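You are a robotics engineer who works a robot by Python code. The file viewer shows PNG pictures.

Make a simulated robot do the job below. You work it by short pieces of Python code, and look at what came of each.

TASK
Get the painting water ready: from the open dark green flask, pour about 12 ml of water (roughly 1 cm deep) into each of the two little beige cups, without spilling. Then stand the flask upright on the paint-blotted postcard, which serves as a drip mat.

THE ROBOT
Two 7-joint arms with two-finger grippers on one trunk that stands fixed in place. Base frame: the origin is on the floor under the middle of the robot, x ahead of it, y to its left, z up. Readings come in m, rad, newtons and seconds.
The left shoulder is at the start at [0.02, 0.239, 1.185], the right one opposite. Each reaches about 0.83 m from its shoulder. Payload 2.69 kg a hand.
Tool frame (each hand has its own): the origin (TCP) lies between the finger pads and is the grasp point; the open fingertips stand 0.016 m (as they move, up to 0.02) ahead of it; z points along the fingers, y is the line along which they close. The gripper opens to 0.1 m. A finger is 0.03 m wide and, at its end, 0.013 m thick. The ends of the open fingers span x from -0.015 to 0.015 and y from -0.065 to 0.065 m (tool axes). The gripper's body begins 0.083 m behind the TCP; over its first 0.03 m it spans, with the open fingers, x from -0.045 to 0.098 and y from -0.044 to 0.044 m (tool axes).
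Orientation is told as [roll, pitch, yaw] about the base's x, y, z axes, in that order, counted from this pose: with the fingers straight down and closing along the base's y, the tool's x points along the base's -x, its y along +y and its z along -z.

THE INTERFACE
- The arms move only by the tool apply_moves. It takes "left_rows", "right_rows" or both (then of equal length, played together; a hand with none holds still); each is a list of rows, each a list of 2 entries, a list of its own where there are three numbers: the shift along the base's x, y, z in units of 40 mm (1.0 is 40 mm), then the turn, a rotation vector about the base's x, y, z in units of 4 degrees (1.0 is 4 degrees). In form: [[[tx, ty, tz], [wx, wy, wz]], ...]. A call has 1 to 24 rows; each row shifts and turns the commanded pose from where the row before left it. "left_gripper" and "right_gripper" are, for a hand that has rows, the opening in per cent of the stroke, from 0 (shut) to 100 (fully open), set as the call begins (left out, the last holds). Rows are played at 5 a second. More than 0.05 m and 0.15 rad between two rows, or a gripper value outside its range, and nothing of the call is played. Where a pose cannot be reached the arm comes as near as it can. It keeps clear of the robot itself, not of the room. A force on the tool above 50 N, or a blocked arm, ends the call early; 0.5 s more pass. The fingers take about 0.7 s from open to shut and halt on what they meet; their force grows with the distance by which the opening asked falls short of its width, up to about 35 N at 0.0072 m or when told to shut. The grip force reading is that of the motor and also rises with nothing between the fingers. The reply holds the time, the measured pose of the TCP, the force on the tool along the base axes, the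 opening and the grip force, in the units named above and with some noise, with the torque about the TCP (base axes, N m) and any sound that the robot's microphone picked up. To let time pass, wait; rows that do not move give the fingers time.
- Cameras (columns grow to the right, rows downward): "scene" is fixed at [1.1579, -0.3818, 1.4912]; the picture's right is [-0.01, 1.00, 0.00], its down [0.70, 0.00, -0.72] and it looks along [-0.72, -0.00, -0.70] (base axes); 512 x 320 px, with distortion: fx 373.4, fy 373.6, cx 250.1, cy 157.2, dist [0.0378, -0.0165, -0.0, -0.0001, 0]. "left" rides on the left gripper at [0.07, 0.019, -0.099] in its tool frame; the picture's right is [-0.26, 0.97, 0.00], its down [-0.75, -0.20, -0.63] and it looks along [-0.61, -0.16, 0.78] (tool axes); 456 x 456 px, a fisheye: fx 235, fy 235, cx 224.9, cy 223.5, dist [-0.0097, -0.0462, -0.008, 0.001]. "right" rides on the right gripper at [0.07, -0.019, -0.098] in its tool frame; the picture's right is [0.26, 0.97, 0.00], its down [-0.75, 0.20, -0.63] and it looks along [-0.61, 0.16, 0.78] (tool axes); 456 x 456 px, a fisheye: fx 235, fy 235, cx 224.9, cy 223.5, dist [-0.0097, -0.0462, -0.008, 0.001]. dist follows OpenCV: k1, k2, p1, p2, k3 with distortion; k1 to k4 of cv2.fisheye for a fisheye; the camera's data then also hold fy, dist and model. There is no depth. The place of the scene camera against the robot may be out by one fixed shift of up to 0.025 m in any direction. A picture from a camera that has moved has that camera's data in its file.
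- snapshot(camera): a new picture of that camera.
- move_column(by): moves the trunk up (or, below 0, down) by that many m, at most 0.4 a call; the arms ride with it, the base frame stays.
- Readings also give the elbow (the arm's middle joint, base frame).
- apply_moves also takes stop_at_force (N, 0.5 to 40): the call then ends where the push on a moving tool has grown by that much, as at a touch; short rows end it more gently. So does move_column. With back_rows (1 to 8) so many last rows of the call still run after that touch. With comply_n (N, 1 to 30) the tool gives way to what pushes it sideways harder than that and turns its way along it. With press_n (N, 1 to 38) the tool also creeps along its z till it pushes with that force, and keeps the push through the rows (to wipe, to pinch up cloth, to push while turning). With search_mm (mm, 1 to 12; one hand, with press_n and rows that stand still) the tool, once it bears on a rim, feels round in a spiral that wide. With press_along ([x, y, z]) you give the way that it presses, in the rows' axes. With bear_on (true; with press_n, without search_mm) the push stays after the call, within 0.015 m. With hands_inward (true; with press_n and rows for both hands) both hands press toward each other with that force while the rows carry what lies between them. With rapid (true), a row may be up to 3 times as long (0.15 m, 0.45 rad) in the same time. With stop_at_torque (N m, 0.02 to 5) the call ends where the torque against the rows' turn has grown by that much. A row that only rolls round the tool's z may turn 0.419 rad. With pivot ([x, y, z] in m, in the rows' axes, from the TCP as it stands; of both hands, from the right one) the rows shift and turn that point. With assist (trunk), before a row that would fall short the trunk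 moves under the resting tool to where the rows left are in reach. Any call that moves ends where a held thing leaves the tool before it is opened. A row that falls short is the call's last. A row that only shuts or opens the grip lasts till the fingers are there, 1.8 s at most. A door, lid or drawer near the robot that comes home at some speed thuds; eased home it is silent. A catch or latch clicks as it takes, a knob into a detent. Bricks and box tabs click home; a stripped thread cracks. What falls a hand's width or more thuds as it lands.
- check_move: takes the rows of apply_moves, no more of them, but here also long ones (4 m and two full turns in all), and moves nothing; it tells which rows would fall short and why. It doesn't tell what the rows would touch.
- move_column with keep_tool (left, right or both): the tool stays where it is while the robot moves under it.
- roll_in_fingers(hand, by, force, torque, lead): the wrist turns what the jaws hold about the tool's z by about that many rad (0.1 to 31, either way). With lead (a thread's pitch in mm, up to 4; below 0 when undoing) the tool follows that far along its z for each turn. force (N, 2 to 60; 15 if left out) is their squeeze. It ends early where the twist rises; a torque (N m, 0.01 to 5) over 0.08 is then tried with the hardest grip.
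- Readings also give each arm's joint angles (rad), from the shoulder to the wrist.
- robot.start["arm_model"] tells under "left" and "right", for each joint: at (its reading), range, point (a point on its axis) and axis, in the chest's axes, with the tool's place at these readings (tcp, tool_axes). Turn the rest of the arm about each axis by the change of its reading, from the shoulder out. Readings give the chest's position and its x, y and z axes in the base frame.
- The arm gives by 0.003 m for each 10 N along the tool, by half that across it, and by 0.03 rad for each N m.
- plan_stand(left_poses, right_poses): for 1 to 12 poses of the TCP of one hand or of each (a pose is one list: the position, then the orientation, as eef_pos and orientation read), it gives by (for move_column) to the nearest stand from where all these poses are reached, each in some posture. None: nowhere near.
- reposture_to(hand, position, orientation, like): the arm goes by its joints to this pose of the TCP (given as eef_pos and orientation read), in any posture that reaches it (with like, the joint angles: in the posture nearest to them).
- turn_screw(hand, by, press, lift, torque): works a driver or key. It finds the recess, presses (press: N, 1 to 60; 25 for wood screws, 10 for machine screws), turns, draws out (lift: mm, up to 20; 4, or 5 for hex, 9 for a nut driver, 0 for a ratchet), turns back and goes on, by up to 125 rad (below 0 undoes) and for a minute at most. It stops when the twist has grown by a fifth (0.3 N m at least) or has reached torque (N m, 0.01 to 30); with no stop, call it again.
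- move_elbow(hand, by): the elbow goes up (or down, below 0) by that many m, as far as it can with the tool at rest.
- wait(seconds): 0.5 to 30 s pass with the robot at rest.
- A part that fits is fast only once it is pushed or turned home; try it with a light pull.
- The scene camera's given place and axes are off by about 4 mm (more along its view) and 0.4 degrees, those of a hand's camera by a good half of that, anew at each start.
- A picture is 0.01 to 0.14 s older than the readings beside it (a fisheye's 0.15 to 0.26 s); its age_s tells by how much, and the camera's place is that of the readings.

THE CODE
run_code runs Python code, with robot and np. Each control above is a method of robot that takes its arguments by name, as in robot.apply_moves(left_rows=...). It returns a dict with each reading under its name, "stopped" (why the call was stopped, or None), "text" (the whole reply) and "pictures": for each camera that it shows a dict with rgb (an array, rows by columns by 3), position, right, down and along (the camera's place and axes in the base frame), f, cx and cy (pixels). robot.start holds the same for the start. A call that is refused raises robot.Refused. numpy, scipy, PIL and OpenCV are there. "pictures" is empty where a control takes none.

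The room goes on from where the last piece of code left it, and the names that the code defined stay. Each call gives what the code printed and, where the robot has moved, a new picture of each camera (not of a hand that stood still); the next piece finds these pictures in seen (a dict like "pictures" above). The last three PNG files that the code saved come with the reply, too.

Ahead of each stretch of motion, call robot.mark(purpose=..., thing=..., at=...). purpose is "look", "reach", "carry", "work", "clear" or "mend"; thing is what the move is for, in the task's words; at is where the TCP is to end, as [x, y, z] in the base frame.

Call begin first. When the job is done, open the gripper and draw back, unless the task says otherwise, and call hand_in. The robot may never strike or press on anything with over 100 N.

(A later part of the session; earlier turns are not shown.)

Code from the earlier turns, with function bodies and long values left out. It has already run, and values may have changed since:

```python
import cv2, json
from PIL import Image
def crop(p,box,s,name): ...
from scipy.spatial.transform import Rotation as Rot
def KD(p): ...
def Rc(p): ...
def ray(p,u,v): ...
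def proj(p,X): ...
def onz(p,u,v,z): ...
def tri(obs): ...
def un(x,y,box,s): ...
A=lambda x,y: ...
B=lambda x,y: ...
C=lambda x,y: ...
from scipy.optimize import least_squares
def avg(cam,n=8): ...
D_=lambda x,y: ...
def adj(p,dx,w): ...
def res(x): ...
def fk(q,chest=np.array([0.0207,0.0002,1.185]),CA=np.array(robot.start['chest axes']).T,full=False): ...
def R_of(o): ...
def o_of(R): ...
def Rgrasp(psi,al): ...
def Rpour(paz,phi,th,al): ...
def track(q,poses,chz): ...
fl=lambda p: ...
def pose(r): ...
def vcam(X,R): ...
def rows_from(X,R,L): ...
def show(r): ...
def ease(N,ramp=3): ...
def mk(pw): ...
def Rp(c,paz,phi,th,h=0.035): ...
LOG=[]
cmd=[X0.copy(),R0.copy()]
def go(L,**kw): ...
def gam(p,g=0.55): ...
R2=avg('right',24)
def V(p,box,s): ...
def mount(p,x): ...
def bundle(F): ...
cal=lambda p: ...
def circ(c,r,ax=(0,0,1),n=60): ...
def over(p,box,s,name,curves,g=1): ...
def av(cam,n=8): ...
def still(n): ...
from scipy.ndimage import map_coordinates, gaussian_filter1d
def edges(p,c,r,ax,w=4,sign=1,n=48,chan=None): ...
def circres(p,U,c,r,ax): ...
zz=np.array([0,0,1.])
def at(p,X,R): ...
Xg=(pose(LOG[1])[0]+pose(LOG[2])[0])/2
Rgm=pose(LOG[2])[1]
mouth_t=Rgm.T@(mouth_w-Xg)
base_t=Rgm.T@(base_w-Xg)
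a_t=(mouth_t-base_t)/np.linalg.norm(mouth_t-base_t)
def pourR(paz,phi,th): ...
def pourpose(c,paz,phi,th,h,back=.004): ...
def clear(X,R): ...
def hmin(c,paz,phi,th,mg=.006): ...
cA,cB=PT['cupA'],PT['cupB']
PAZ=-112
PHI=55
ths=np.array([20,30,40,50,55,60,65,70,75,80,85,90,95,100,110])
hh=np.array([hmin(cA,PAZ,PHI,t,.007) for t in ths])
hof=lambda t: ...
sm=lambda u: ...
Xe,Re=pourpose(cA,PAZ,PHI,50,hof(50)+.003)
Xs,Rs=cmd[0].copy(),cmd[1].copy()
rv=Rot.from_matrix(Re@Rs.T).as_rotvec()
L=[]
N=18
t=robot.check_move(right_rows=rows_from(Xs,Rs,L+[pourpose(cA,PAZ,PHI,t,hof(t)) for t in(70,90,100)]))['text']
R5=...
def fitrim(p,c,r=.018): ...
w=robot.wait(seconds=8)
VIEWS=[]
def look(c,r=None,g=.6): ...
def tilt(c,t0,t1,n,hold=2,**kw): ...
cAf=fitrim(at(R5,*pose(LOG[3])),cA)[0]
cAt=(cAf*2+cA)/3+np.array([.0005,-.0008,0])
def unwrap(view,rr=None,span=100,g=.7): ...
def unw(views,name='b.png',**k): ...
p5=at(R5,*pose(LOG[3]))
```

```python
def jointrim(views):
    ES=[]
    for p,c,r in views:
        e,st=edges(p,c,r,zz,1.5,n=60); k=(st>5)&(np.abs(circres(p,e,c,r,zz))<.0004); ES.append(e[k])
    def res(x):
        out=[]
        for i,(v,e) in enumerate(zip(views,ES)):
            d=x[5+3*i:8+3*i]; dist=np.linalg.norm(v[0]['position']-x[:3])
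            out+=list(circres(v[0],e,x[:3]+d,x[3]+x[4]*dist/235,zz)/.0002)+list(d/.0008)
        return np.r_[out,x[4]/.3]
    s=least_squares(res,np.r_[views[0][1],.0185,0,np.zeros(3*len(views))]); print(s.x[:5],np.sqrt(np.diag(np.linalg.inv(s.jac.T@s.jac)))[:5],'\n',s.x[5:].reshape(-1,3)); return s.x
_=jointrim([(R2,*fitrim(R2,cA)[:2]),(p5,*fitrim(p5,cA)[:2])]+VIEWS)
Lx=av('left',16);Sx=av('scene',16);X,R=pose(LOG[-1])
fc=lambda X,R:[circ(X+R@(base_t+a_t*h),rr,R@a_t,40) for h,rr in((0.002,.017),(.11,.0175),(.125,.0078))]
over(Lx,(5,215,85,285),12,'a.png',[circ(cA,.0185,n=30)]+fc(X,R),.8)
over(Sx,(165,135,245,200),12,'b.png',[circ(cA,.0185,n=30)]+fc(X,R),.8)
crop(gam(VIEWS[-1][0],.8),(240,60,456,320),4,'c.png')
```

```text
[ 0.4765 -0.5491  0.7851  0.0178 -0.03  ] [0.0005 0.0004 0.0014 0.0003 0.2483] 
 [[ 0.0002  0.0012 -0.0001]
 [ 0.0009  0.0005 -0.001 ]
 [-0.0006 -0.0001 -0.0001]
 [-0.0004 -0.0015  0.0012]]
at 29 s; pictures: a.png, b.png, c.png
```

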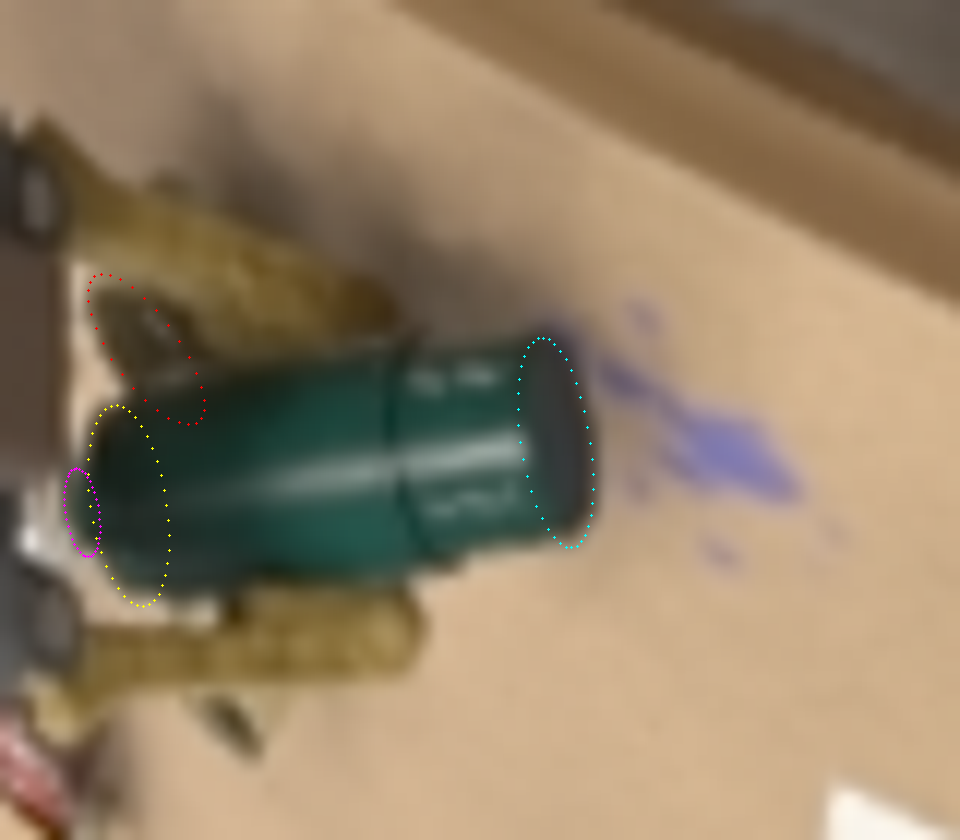

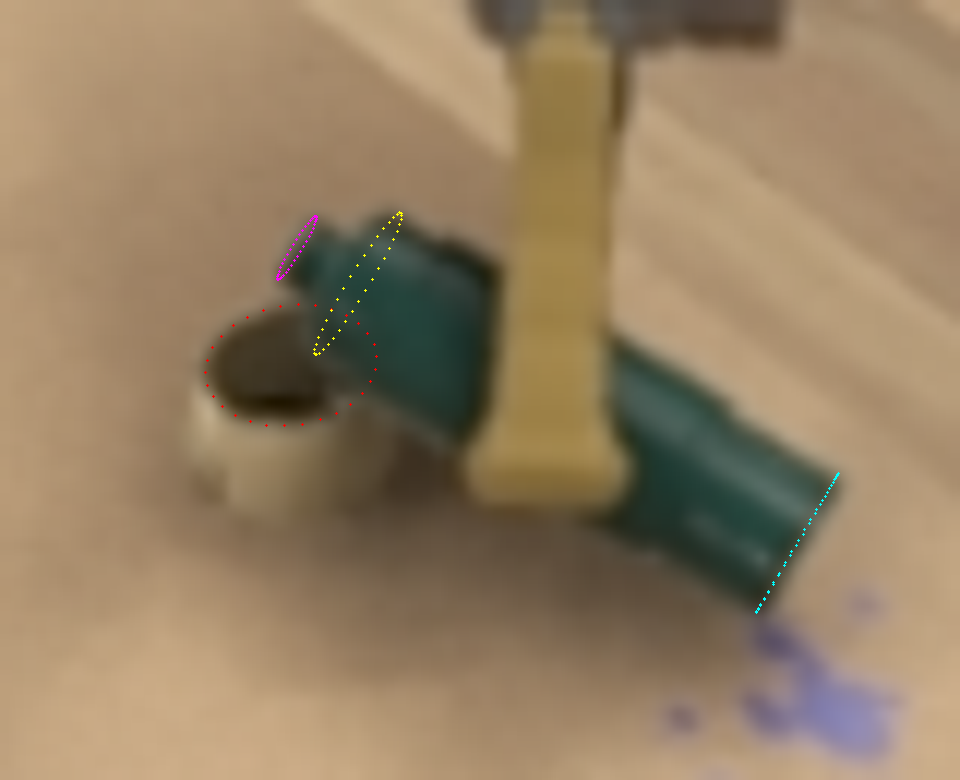

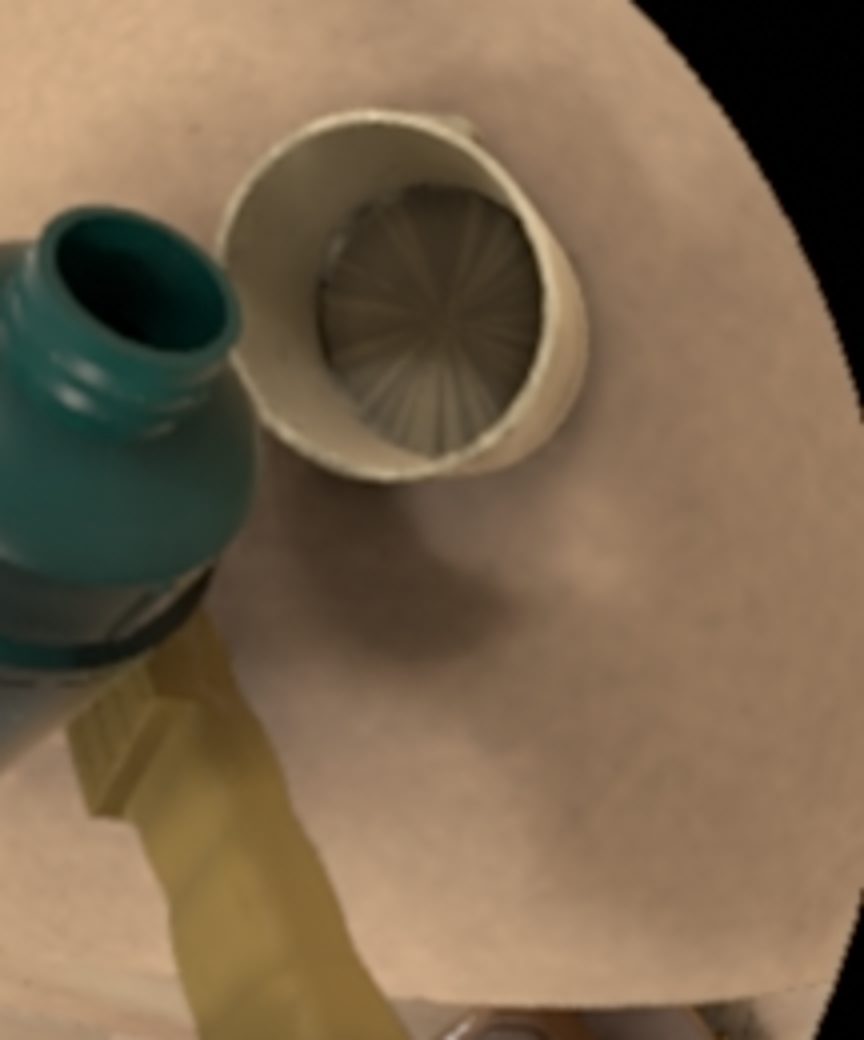

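```python
hof=lambda t:float(np.interp(t,ths,hh))+.003
RC=.0181
def look(c,r=None,g=.6):
    r=r or LOG[-1]; X,R=pose(r); p=at(av('right',12),X,R); cf,rf,n,e=fitrim(p,c,.019)
    o=cal(p)['position']; c2=o+(cf-o)*RC/rf
    lip=X+R@pourR(PAZ,PHI,80)[2]; pd=pourR(PAZ,PHI,80)[1]
    print('tilt %.2f'%np.degrees(np.arccos((R@a_t)[2])),'fk %.2f'%np.degrees(np.arccos((fk(r['right_joint angles'])[1]@a_t)[2])),'rim',c2,round(rf,4),n,round(e,2),'lip-along/side/up mm',np.round(1e3*np.array([(lip-c2)@pd,(lip-c2)@np.cross(zz,pd),lip[2]-c2[2]]),1))
    VIEWS.append((p,c2,RC))
    crop(gam(p,g),(230,55,410,205),6,'a.png'); unw(VIEWS[-2:])
    return VIEWS[-1]
p,cf,rf=VIEWS[-1]; o=cal(p)['position']; VIEWS[-1]=(p,o+(cf-o)*RC/rf,RC)
r=tilt(cAt,69,75,5); v=look(cAf)
```

```text
stop None t 30.1 pos [ 0.505  -0.4881  0.7947] err [-0.0006  0.0004 -0.0012] [0.0019 0.0005 0.0016] F [0.0, -0.6, -0.8] T [-0.02, 0.0, 0.0] w 0.0355 20.6 q [2.67, 0.831, -0.344, 1.918, -0.876, 0.309, -1.578] []
[0.16, -0.01, -0.73] []
tilt 75.09 fk 75.34 rim [ 0.4756 -0.5497  0.7834] 0.0191 54 0.09 lip-along/side/up mm [-4.6  2.1 23.1]
at 31 s; pictures: scene, right, a.png, b.png
```

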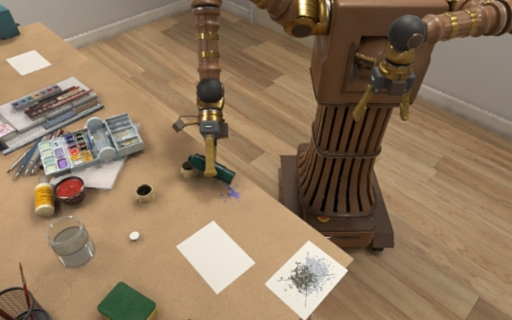

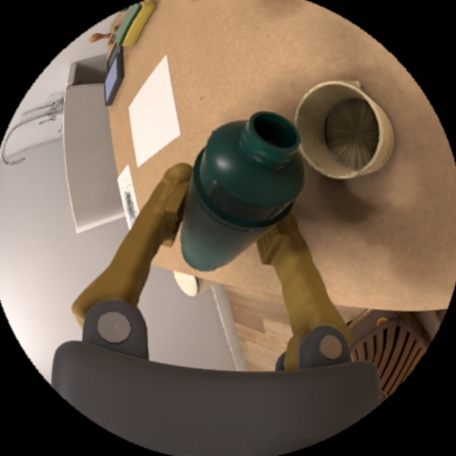

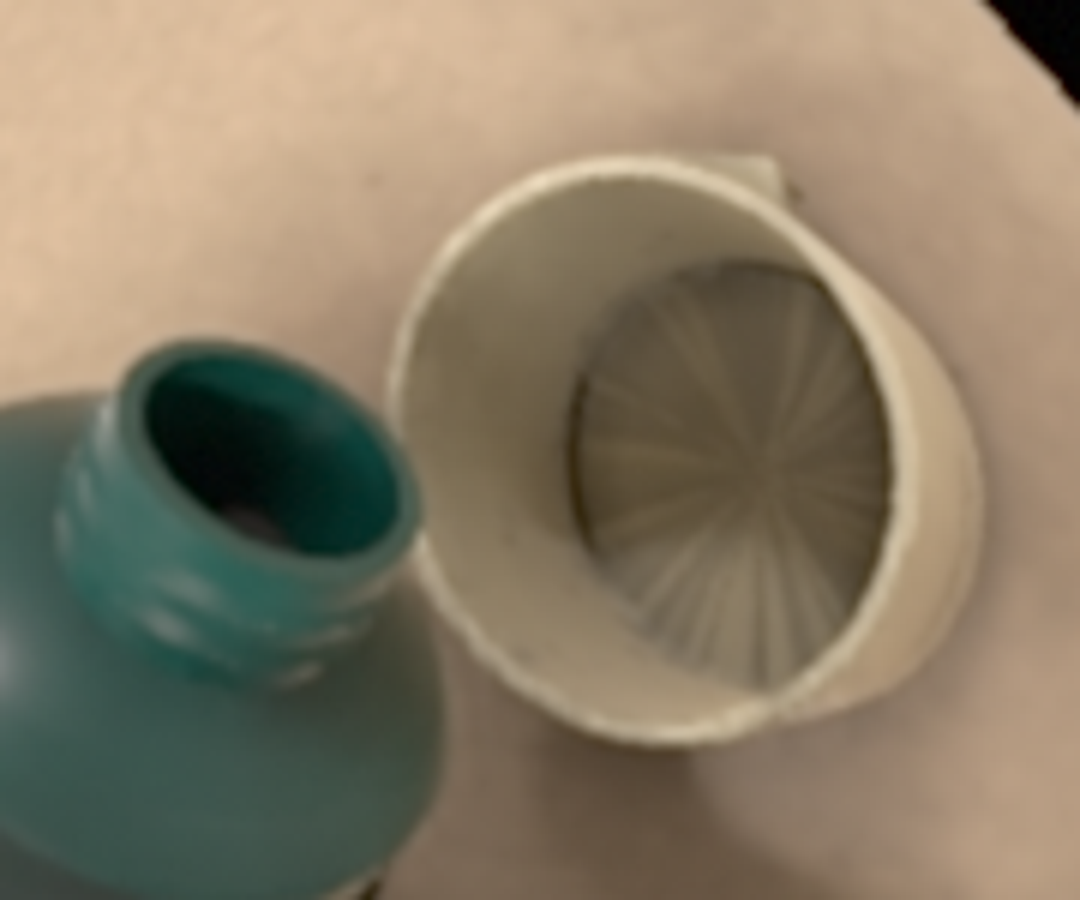

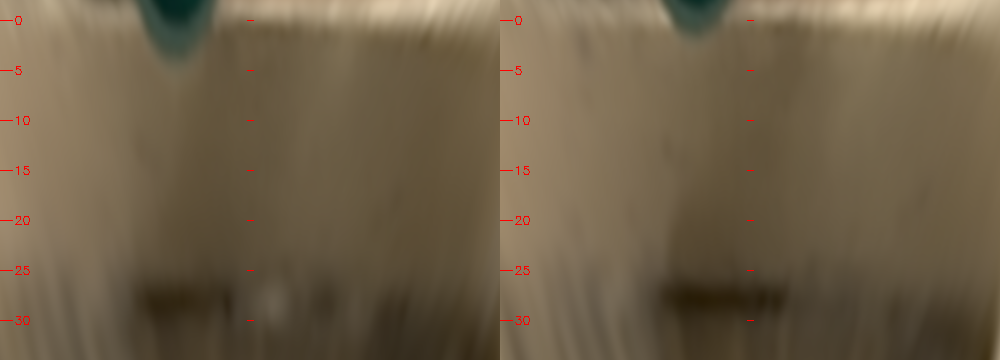

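```python
r=tilt(cAt,75,78.5,6,hold=3); v=look(cAf)
```

```text
stop None t 32.5 pos [ 0.5052 -0.4863  0.7959] err [-0.0006  0.0017 -0.0011] [ 0.0007 -0.0006 -0.0018] F [0.1, 0.5, -0.4] T [-0.02, 0.01, -0.02] w 0.0355 20.5 q [2.709, 0.904, -0.333, 1.915, -0.922, 0.284, -1.557] []
[0.1, -0.09, -0.41] []
tilt 78.55 fk 78.86 rim [ 0.4759 -0.5499  0.7826] 0.0189 56 0.09 lip-along/side/up mm [-5.8  1.1 21.2]
at 33 s; pictures: scene, right, a.png, b.png
```

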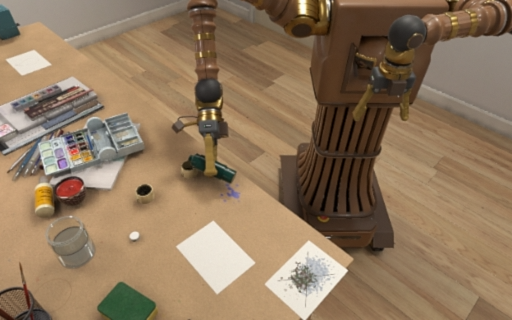

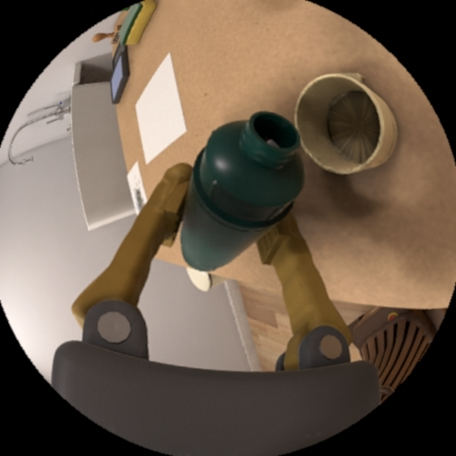

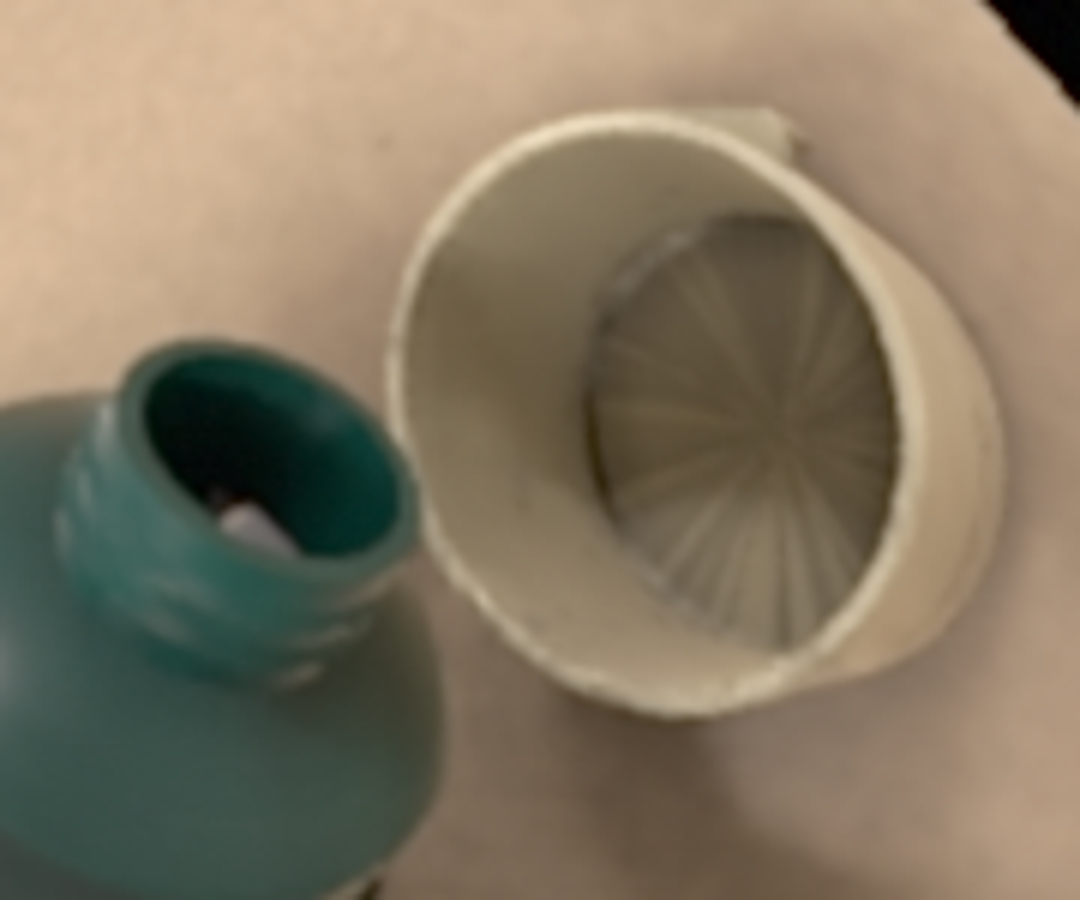

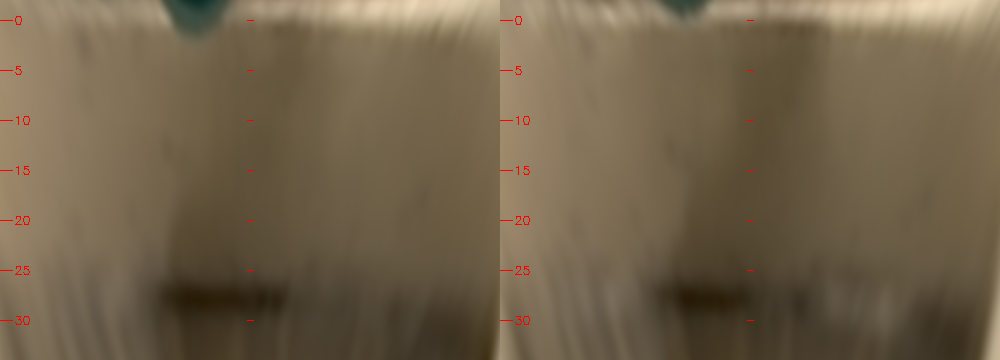

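```python
cAt=cAt+.001*pourR(PAZ,PHI,80)[1]
r=tilt(cAt,78.5,81.5,6,hold=3); v=look(cAf)
```

```text
stop None t 34.5 pos [ 0.5056 -0.4866  0.7975] err [ 0.      0.002  -0.0011] [-0.0025  0.002   0.0042] F [0.3, -0.2, -0.8] T [0.0, 0.04, -0.01] w 0.0355 19.5 q [2.758, 0.991, -0.323, 1.901, -0.984, 0.232, -1.536] []
[0.3, -0.04, -0.7] []
tilt 81.33 fk 81.83 rim [ 0.4769 -0.5497  0.7832] 0.0191 55 0.09 lip-along/side/up mm [-4.8  1.1 19.1]
at 36 s; pictures: scene, a.png, b.png
```

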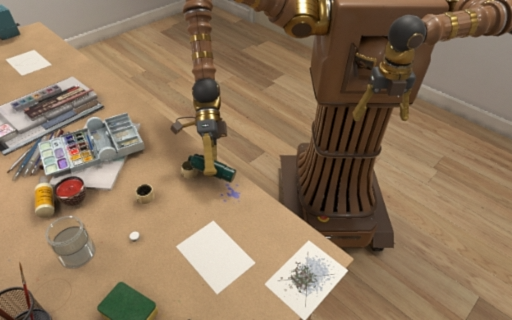

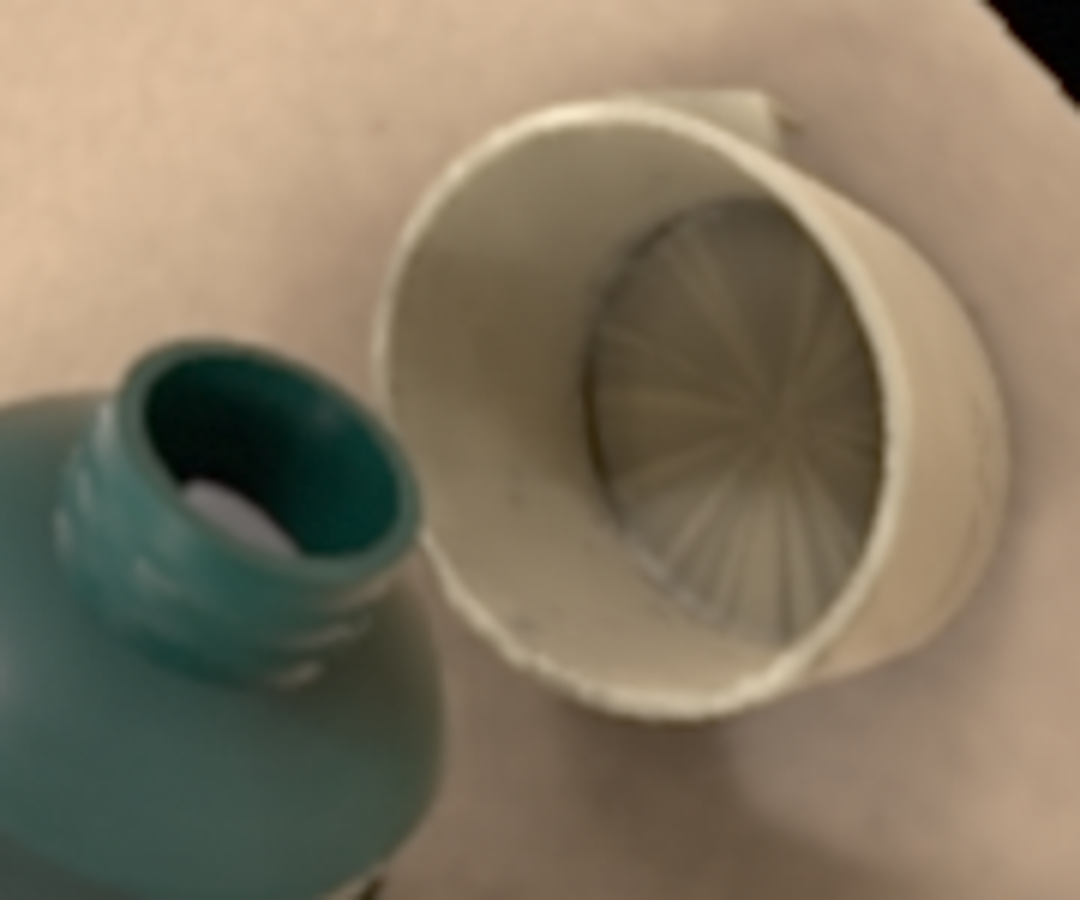

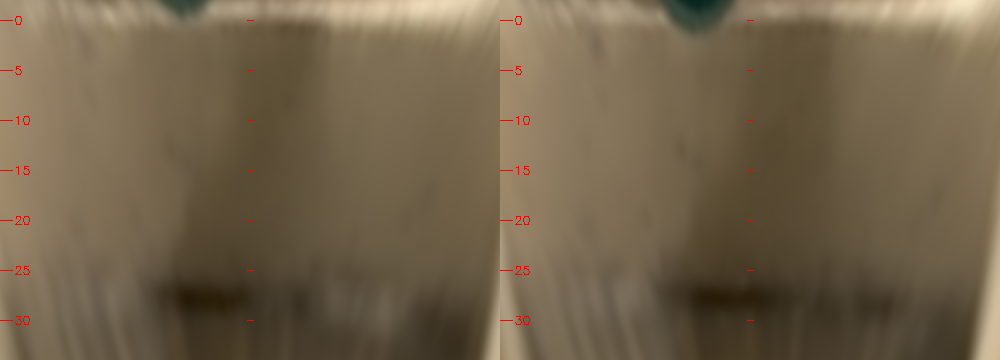

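```python
r=tilt(cAt,81.5,84,5,hold=3); v=look(cAf)
```

```text
stop None t 37.2 pos [ 0.5047 -0.4872  0.8   ] err [-0.0009  0.0013 -0.0004] [-0.0015  0.0015  0.0015] F [0.5, 0.7, -0.2] T [0.02, 0.01, -0.03] w 0.0355 20.8 q [2.806, 1.058, -0.318, 1.89, -1.028, 0.187, -1.52] []
[-0.07, 0.17, -0.73] []
tilt 83.89 fk 84.19 rim [ 0.4755 -0.5496  0.7827] 0.019 57 0.08 lip-along/side/up mm [-4.2  1.6 19.3]
at 37 s; pictures: scene, a.png, b.png
```

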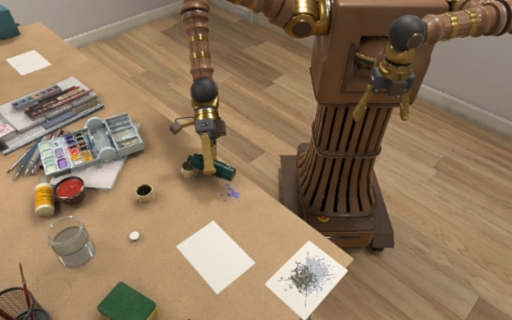

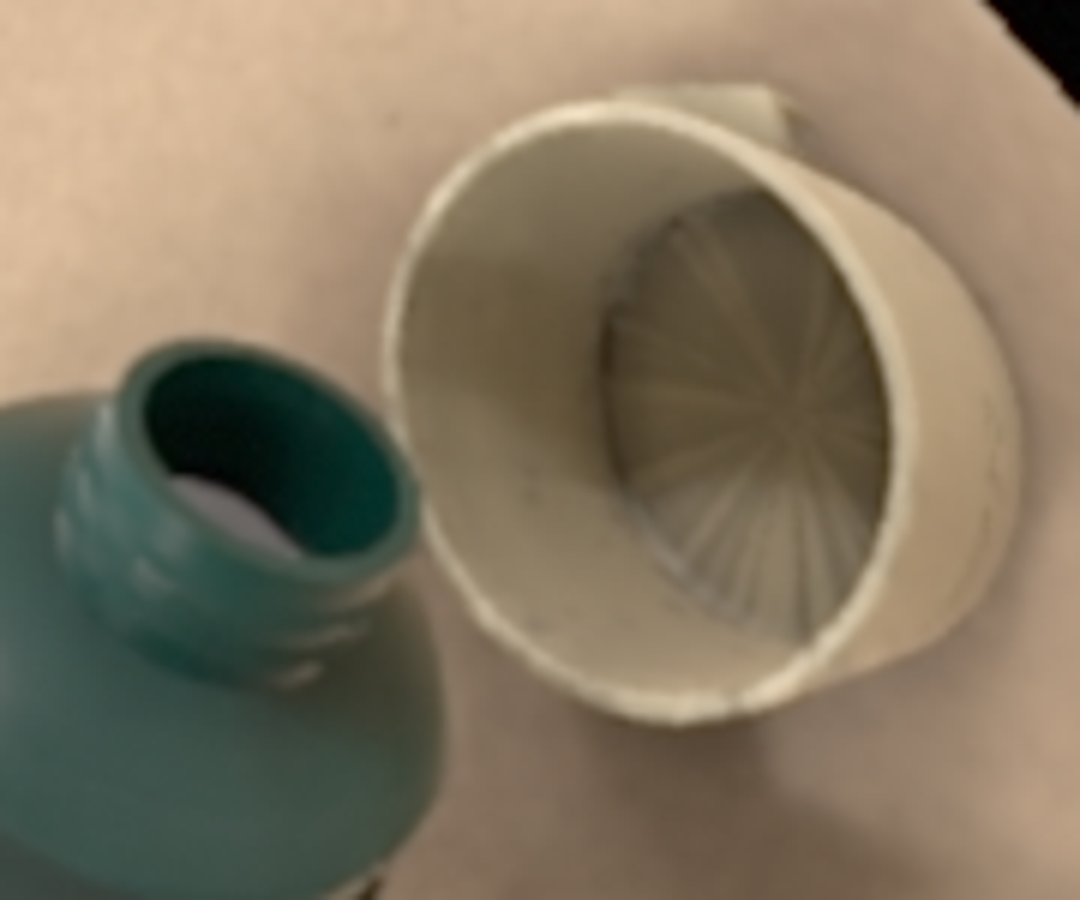

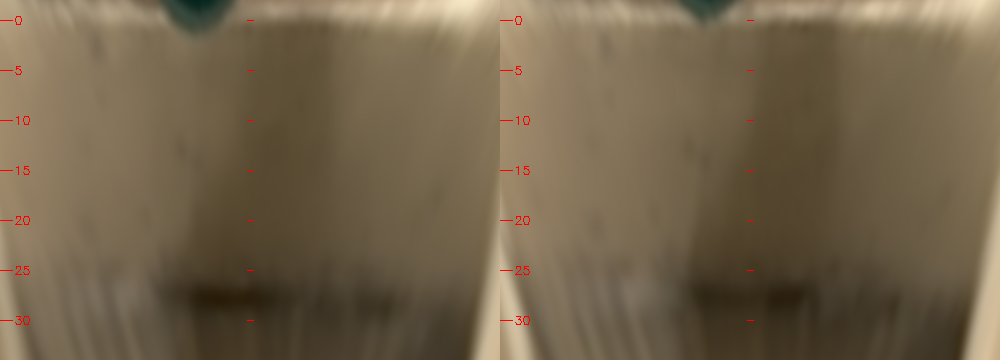

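```python
print(robot.check_move(right_rows=rows_from(cmd[0],cmd[1],[pourpose(cAt,PAZ,PHI,t,hof(t)) for t in range(85,104)]))['text'])
r=tilt(cAt,84,86,4,hold=4); v=look(cAf)
```

```text
every row is in reach
stop None t 39.0 pos [ 0.5035 -0.4881  0.8012] err [-0.0021  0.0004 -0.0007] [-0.0025 -0.0013 -0.0016] F [0.0, 0.0, -0.7] T [-0.02, 0.0, 0.0] w 0.0355 20.5 q [2.848, 1.115, -0.323, 1.888, -1.059, 0.161, -1.513] []
[0.06, -0.18, -1.01] []
tilt 85.90 fk 86.34 rim [ 0.4753 -0.5507  0.7838] 0.0193 54 0.11 lip-along/side/up mm [-4.   0.4 17. ]
at 39 s; pictures: scene, a.png, b.png
```

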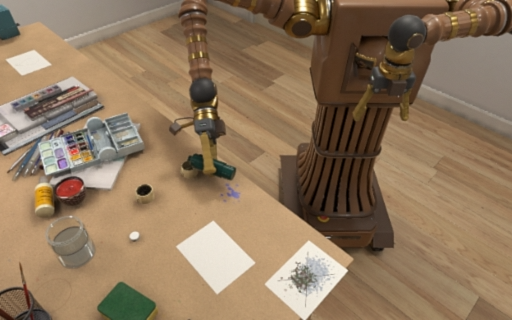

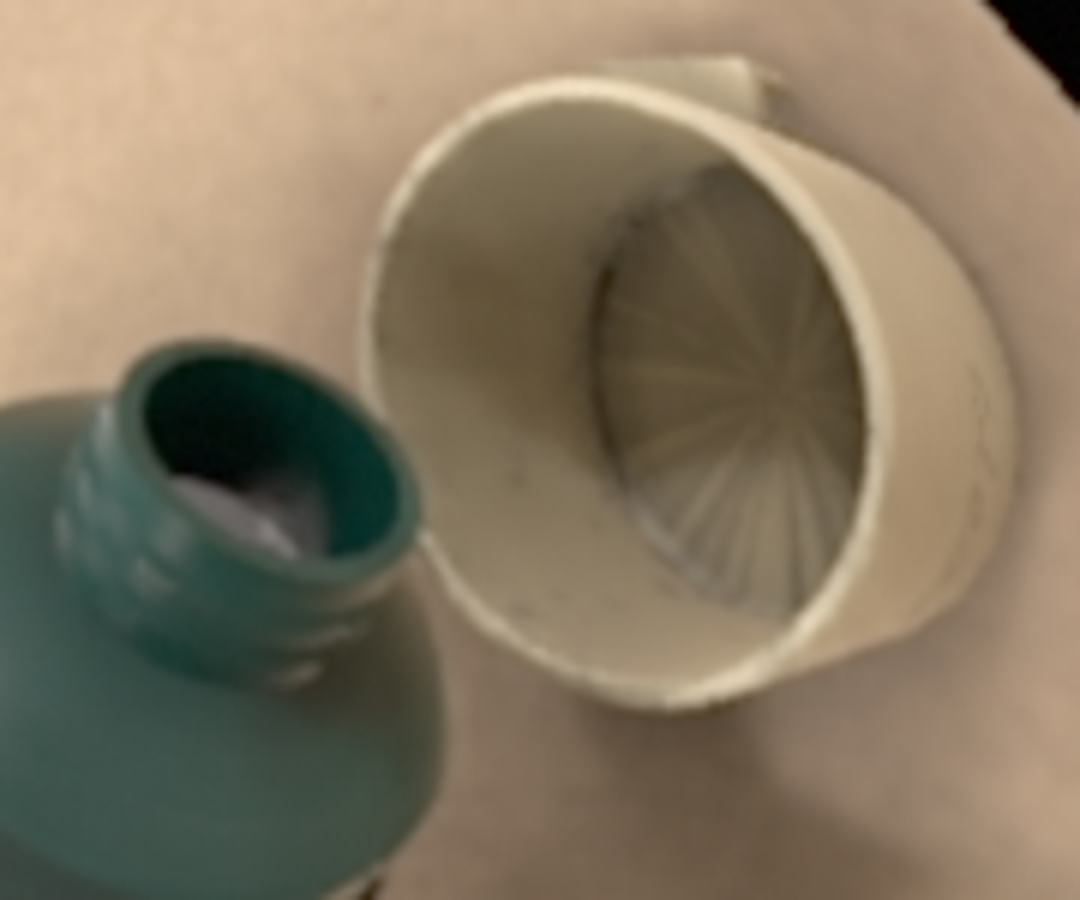

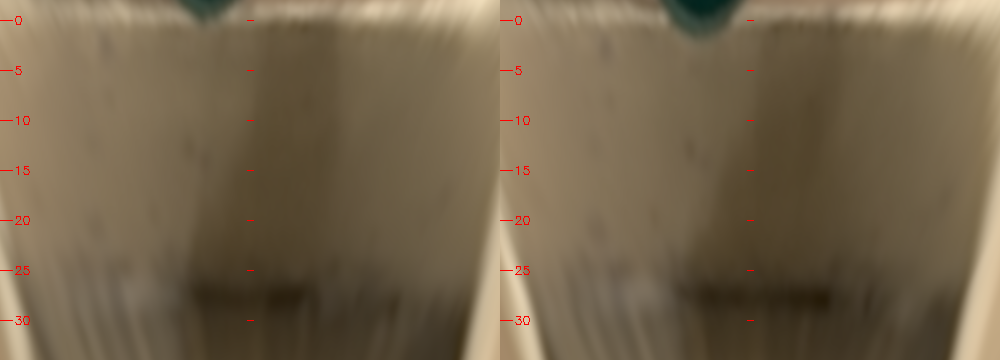

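```python
def Vol(th,head,Ri=.0165):
    s=np.arange(.002,.125,.0002); rr=np.interp(s,[0,.109,.115,.125],[Ri,Ri,.0067,.0067]); t=np.radians(th)
    y=(head+(.125-s)*np.cos(t))/np.sin(t)-.0067; u=np.clip(y/rr,-1,1)
    return np.sum(rr**2*(np.arccos(-u)+u*np.sqrt(1-u*u)))*.0002*1e6
for t in(86,86.5,88,89.5,90,91,92,93,94,95,96,97,98,100): print(t,[round(Vol(t,h),1) for h in(0,.001,.002,.003)])
hof=lambda t:max(float(np.interp(t,ths,hh))+.003,.0225)
def look(c,r=None,g=.6,n=1):
    r=r or LOG[-1]; X,R=pose(r); p=at(av('right',n),X,R); cf,rf,n,e=fitrim(p,c,.019)
    o=cal(p)['position']; c2=o+(cf-o)*RC/rf
    lip=X+R@pourR(PAZ,PHI,80)[2]; pd=pourR(PAZ,PHI,80)[1]
    print('tilt %.2f'%np.degrees(np.arccos((R@a_t)[2])),'fk %.2f'%np.degrees(np.arccos((fk(r['right_joint angles'])[1]@a_t)[2])),'rim',c2,round(rf,4),n,round(e,2),'lip-along/side/up mm',np.round(1e3*np.array([(lip-c2)@pd,(lip-c2)@np.cross(zz,pd),lip[2]-c2[2]]),1))
    VIEWS.append((p,c2,RC))
    crop(gam(p,g),(230,45,410,195),6,'a.png'); unw(VIEWS[-2:])
    return VIEWS[-1]
EMPTYA=VIEWS[-1]
if Vol(86.3,0)-Vol(89.5,0)<13:
    r=tilt(cAt,86,89.5,5,hold=7); v=look(cAf)
```

```text
86 [np.float64(40.0), np.float64(43.7), np.float64(47.4), np.float64(51.1)]
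86.5 [np.float64(37.8), np.float64(41.5), np.float64(45.2), np.float64(49.0)]
88 [np.float64(31.4), np.float64(35.0), np.float64(38.7), np.float64(42.5)]
89.5 [np.float64(25.3), np.float64(28.7), np.float64(32.3), np.float64(36.0)]
90 [np.float64(23.3), np.float64(26.7), np.float64(30.3), np.float64(33.9)]
91 [np.float64(19.4), np.float64(22.7), np.float64(26.2), np.float64(29.7)]
92 [np.float64(15.8), np.float64(18.9), np.float64(22.2), np.float64(25.7)]
93 [np.float64(12.4), np.float64(15.4), np.float64(18.5), np.float64(21.8)]
94 [np.float64(9.5), np.float64(12.1), np.float64(15.1), np.float64(18.2)]
95 [np.float64(7.1), np.float64(9.4), np.float64(12.0), np.float64(14.9)]
96 [np.float64(5.5), np.float64(7.3), np.float64(9.5), np.float64(12.0)]
97 [np.float64(4.4), np.float64(5.9), np.float64(7.7), np.float64(9.8)]
98 [np.float64(3.5), np.float64(4.8), np.float64(6.3), np.float64(8.1)]
100 [np.float64(2.4), np.float64(3.3), np.float64(4.5), np.float64(5.8)]
at 39 s; pictures: none, as the robot has not moved
```

```python
r=tilt(cAt,86,89,5,hold=6); v=look(cAf)
```

```text
stop None t 41.3 pos [ 0.5042 -0.4882  0.8042] err [-0.0014  0.0004 -0.0009] [-0.0046  0.003   0.0015] F [0.2, 0.0, -0.8] T [-0.04, -0.04, -0.01] w 0.0355 20.1 q [2.948, 1.213, -0.342, 1.878, -1.114, 0.082, -1.504] []
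[-0.02, 0.07, -0.5] []
tilt 88.69 fk 89.23 rim [ 0.4763 -0.5511  0.7828] 0.0191 60 0.12 lip-along/side/up mm [-4.3  0.3 17.9]
at 42 s; pictures: scene, right, a.png, b.png
```

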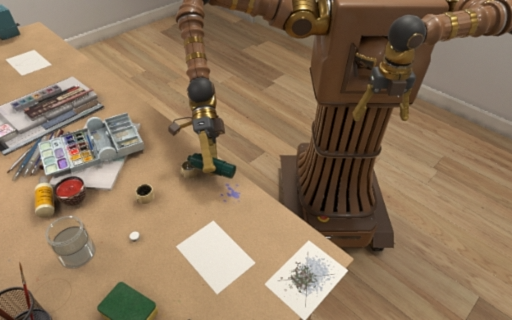

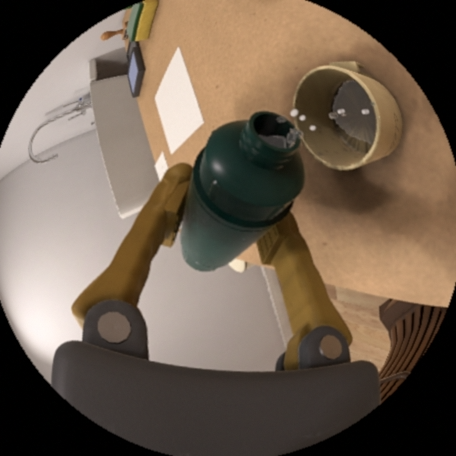

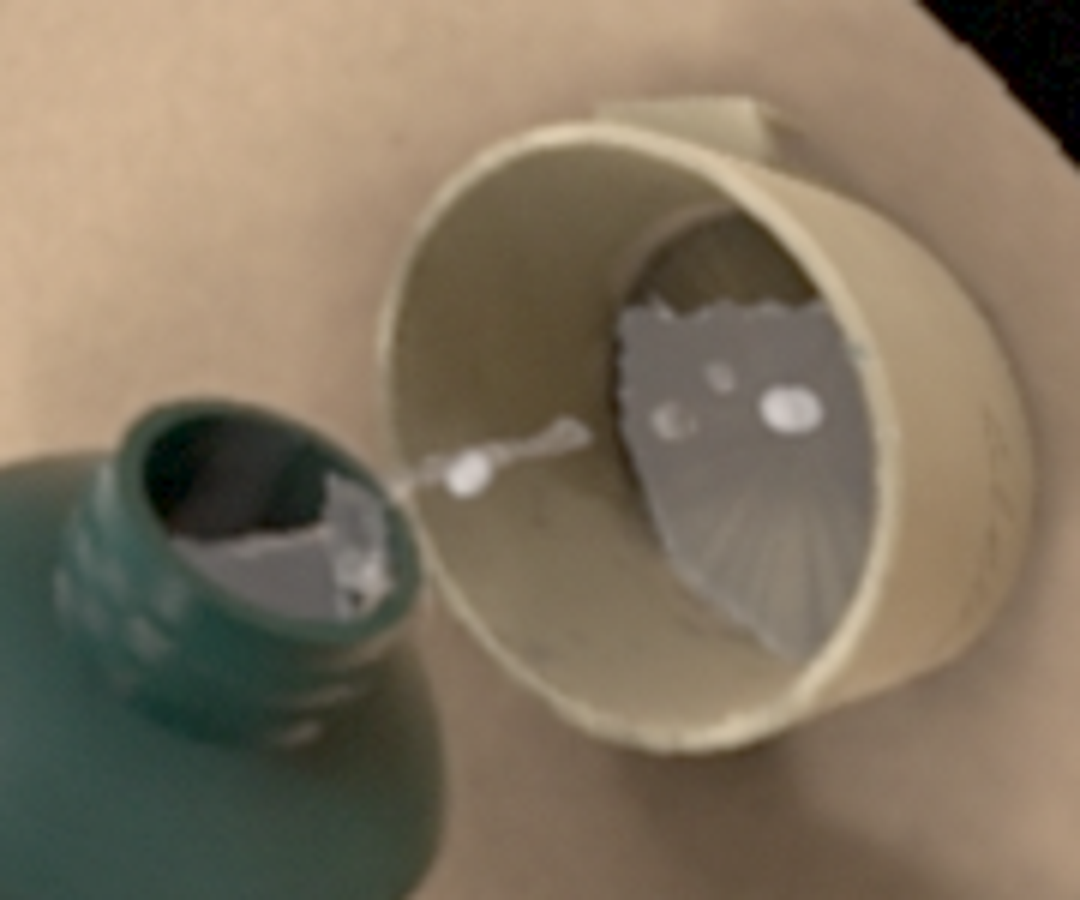

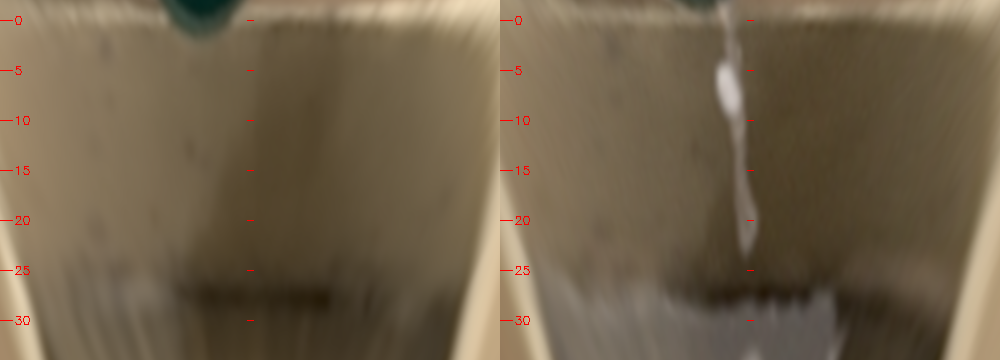

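```python
w=robot.wait(seconds=1.5); print(w['clock'],w['right_mean force']); v=look(cAf,w)
```

```text
46.1 [0.07, 0.17, -0.58]
tilt 88.94 fk 89.23 rim [ 0.4763 -0.551   0.7826] 0.0191 58 0.09 lip-along/side/up mm [-4.3  0.3 17.9]
at 46 s; pictures: scene, a.png, b.png
```

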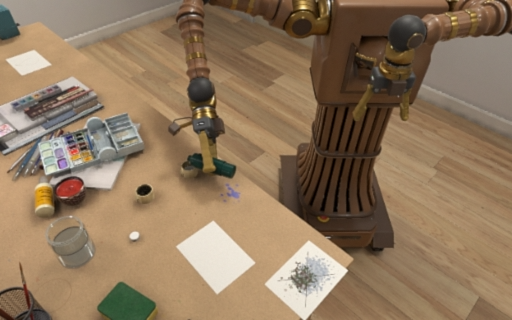

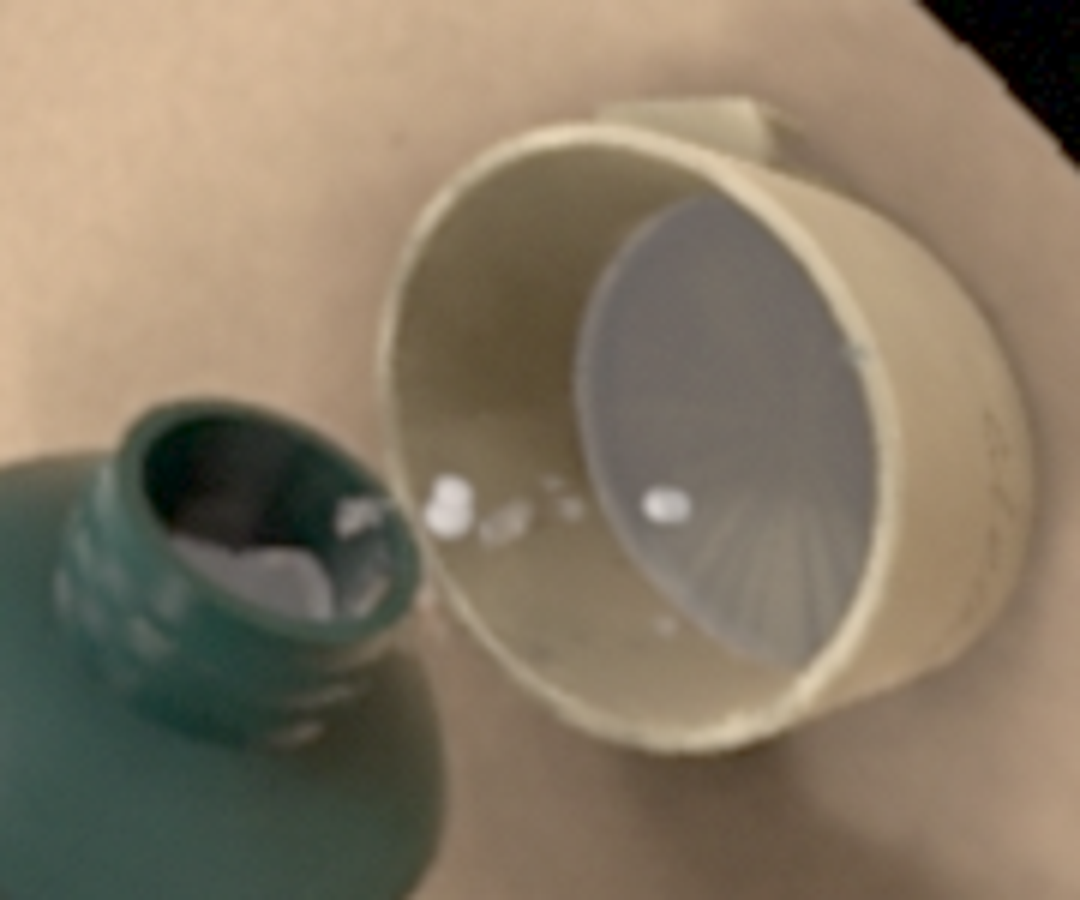

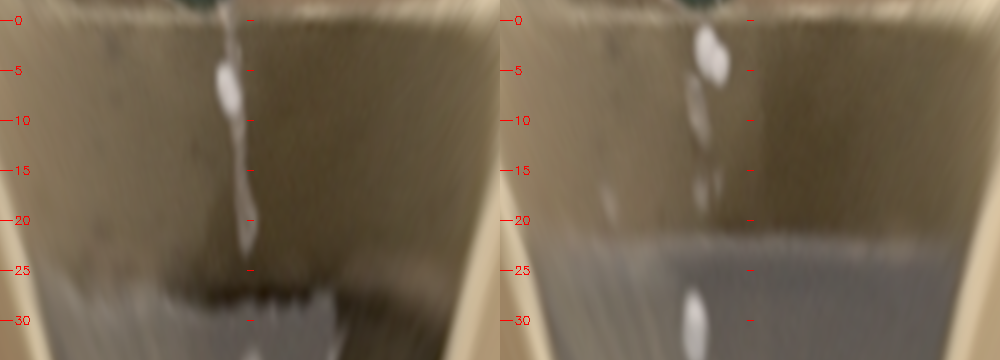

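```python
def level(view,span=55):
    p,c,r=view; q=cal(p); d=c-q['position']; a0=np.arctan2(d[1],d[0])
    az=a0+np.radians(np.linspace(span,-span,45)); dep=np.arange(3,30,.1)*1e-3
    W=np.stack(np.broadcast_arrays(c[0]+r*np.cos(az)[None],c[1]+r*np.sin(az)[None],c[2]-dep[:,None]),-1).reshape(-1,3)
    U=proj(q,W); ch=[map_coordinates(p['rgbf'][:,:,k],[U[:,1],U[:,0]],order=1).reshape(len(dep),-1) for k in(0,2)]
    ra=np.median(ch[1]/np.maximum(ch[0],1),1); base=np.median(ra[:40]); k=np.nonzero(ra>base+.17)[0]
    return dep[k[0]]*1e3 if len(k) else 27.
def axisdepth(view,u,v_):
    p,c,r=view;q=cal(p);d=ray(q,u,v_);t=((c-q['position'])[:2]@d[:2])/(d[:2]@d[:2]);X=q['position']+t*d;return (X-c)*1e3
print('floor centre',axisdepth(EMPTYA,*un(778,385,(230,55),6)),axisdepth(VIEWS[2],*un(765,475,(230,55),6)),'level before',level(VIEWS[-1]))
def quick(c,r):
    p=at(av('right',1),*pose(r)); cf,rf,n,e=fitrim(p,c,.019); o=cal(p)['position']; return (p,o+(cf-o)*RC/rf,RC)
if abs(level(VIEWS[-1])-21.8)<1.2:
    pd=pourR(PAZ,PHI,80)[1]; c_old=cAt.copy(); cAt=cAt+.0035*pd
    L=[pourpose(c_old+(cAt-c_old)*u,PAZ,PHI,89+1.7*u,hof(90)) for u in ease(5,2)]
    r=go(L); SEQ=[]; cg=cAf+[.001,-.001,0]
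    for i in range(9):
        v=quick(cg,r); lv=level(v); SEQ.append(v); print(r['clock'],round(lv,1),v[1])
        if lv<=15.7: break
        r=robot.wait(seconds=.5)
    if lv<=16.0:
        r=tilt(cAt,90.7,78,6,hold=2); print('tipped back')
    v=look(cAf,r); print(level(v)); unw(SEQ[-5:]+[v])
```

```text
floor centre [  0.0244  -0.0476 -26.1707] [ -0.1246   0.3744 -28.4945] level before 21.900000000000016
stop None t 51.4 pos [ 0.5016 -0.4901  0.8048] err [-0.0026  0.0018 -0.0023] [-0.0087  0.0043 -0.0103] F [0.1, 0.2, -0.7] T [0.02, 0.01, -0.02] w 0.0355 20.1 q [3.0, 1.243, -0.379, 1.878, -1.124, 0.072, -1.499] []
51.4 19.4 [ 0.4758 -0.5505  0.7835]
53.5 16.8 [ 0.4759 -0.5505  0.7838]
55.6 15.5 [ 0.4757 -0.5504  0.784 ]
stop None t 58.9 pos [ 0.502  -0.4921  0.7966] err [-0.0021  0.0001 -0.0003] [-0.0032 -0.0011 -0.0016] F [-0.3, -0.1, -0.7] T [-0.01, -0.01, 0.01] w 0.0355 19.7 q [2.721, 0.899, -0.356, 1.915, -0.951, 0.283, -1.534] []
[-0.42, 0.14, -0.81] []
tipped back
tilt 77.85 fk 78.20 rim [ 0.4766 -0.5508  0.7835] 0.0191 48 0.09 lip-along/side/up mm [ 0.  -0.7 21.8]
14.20000000000001
at 59 s; pictures: scene, right, a.png, b.png
```

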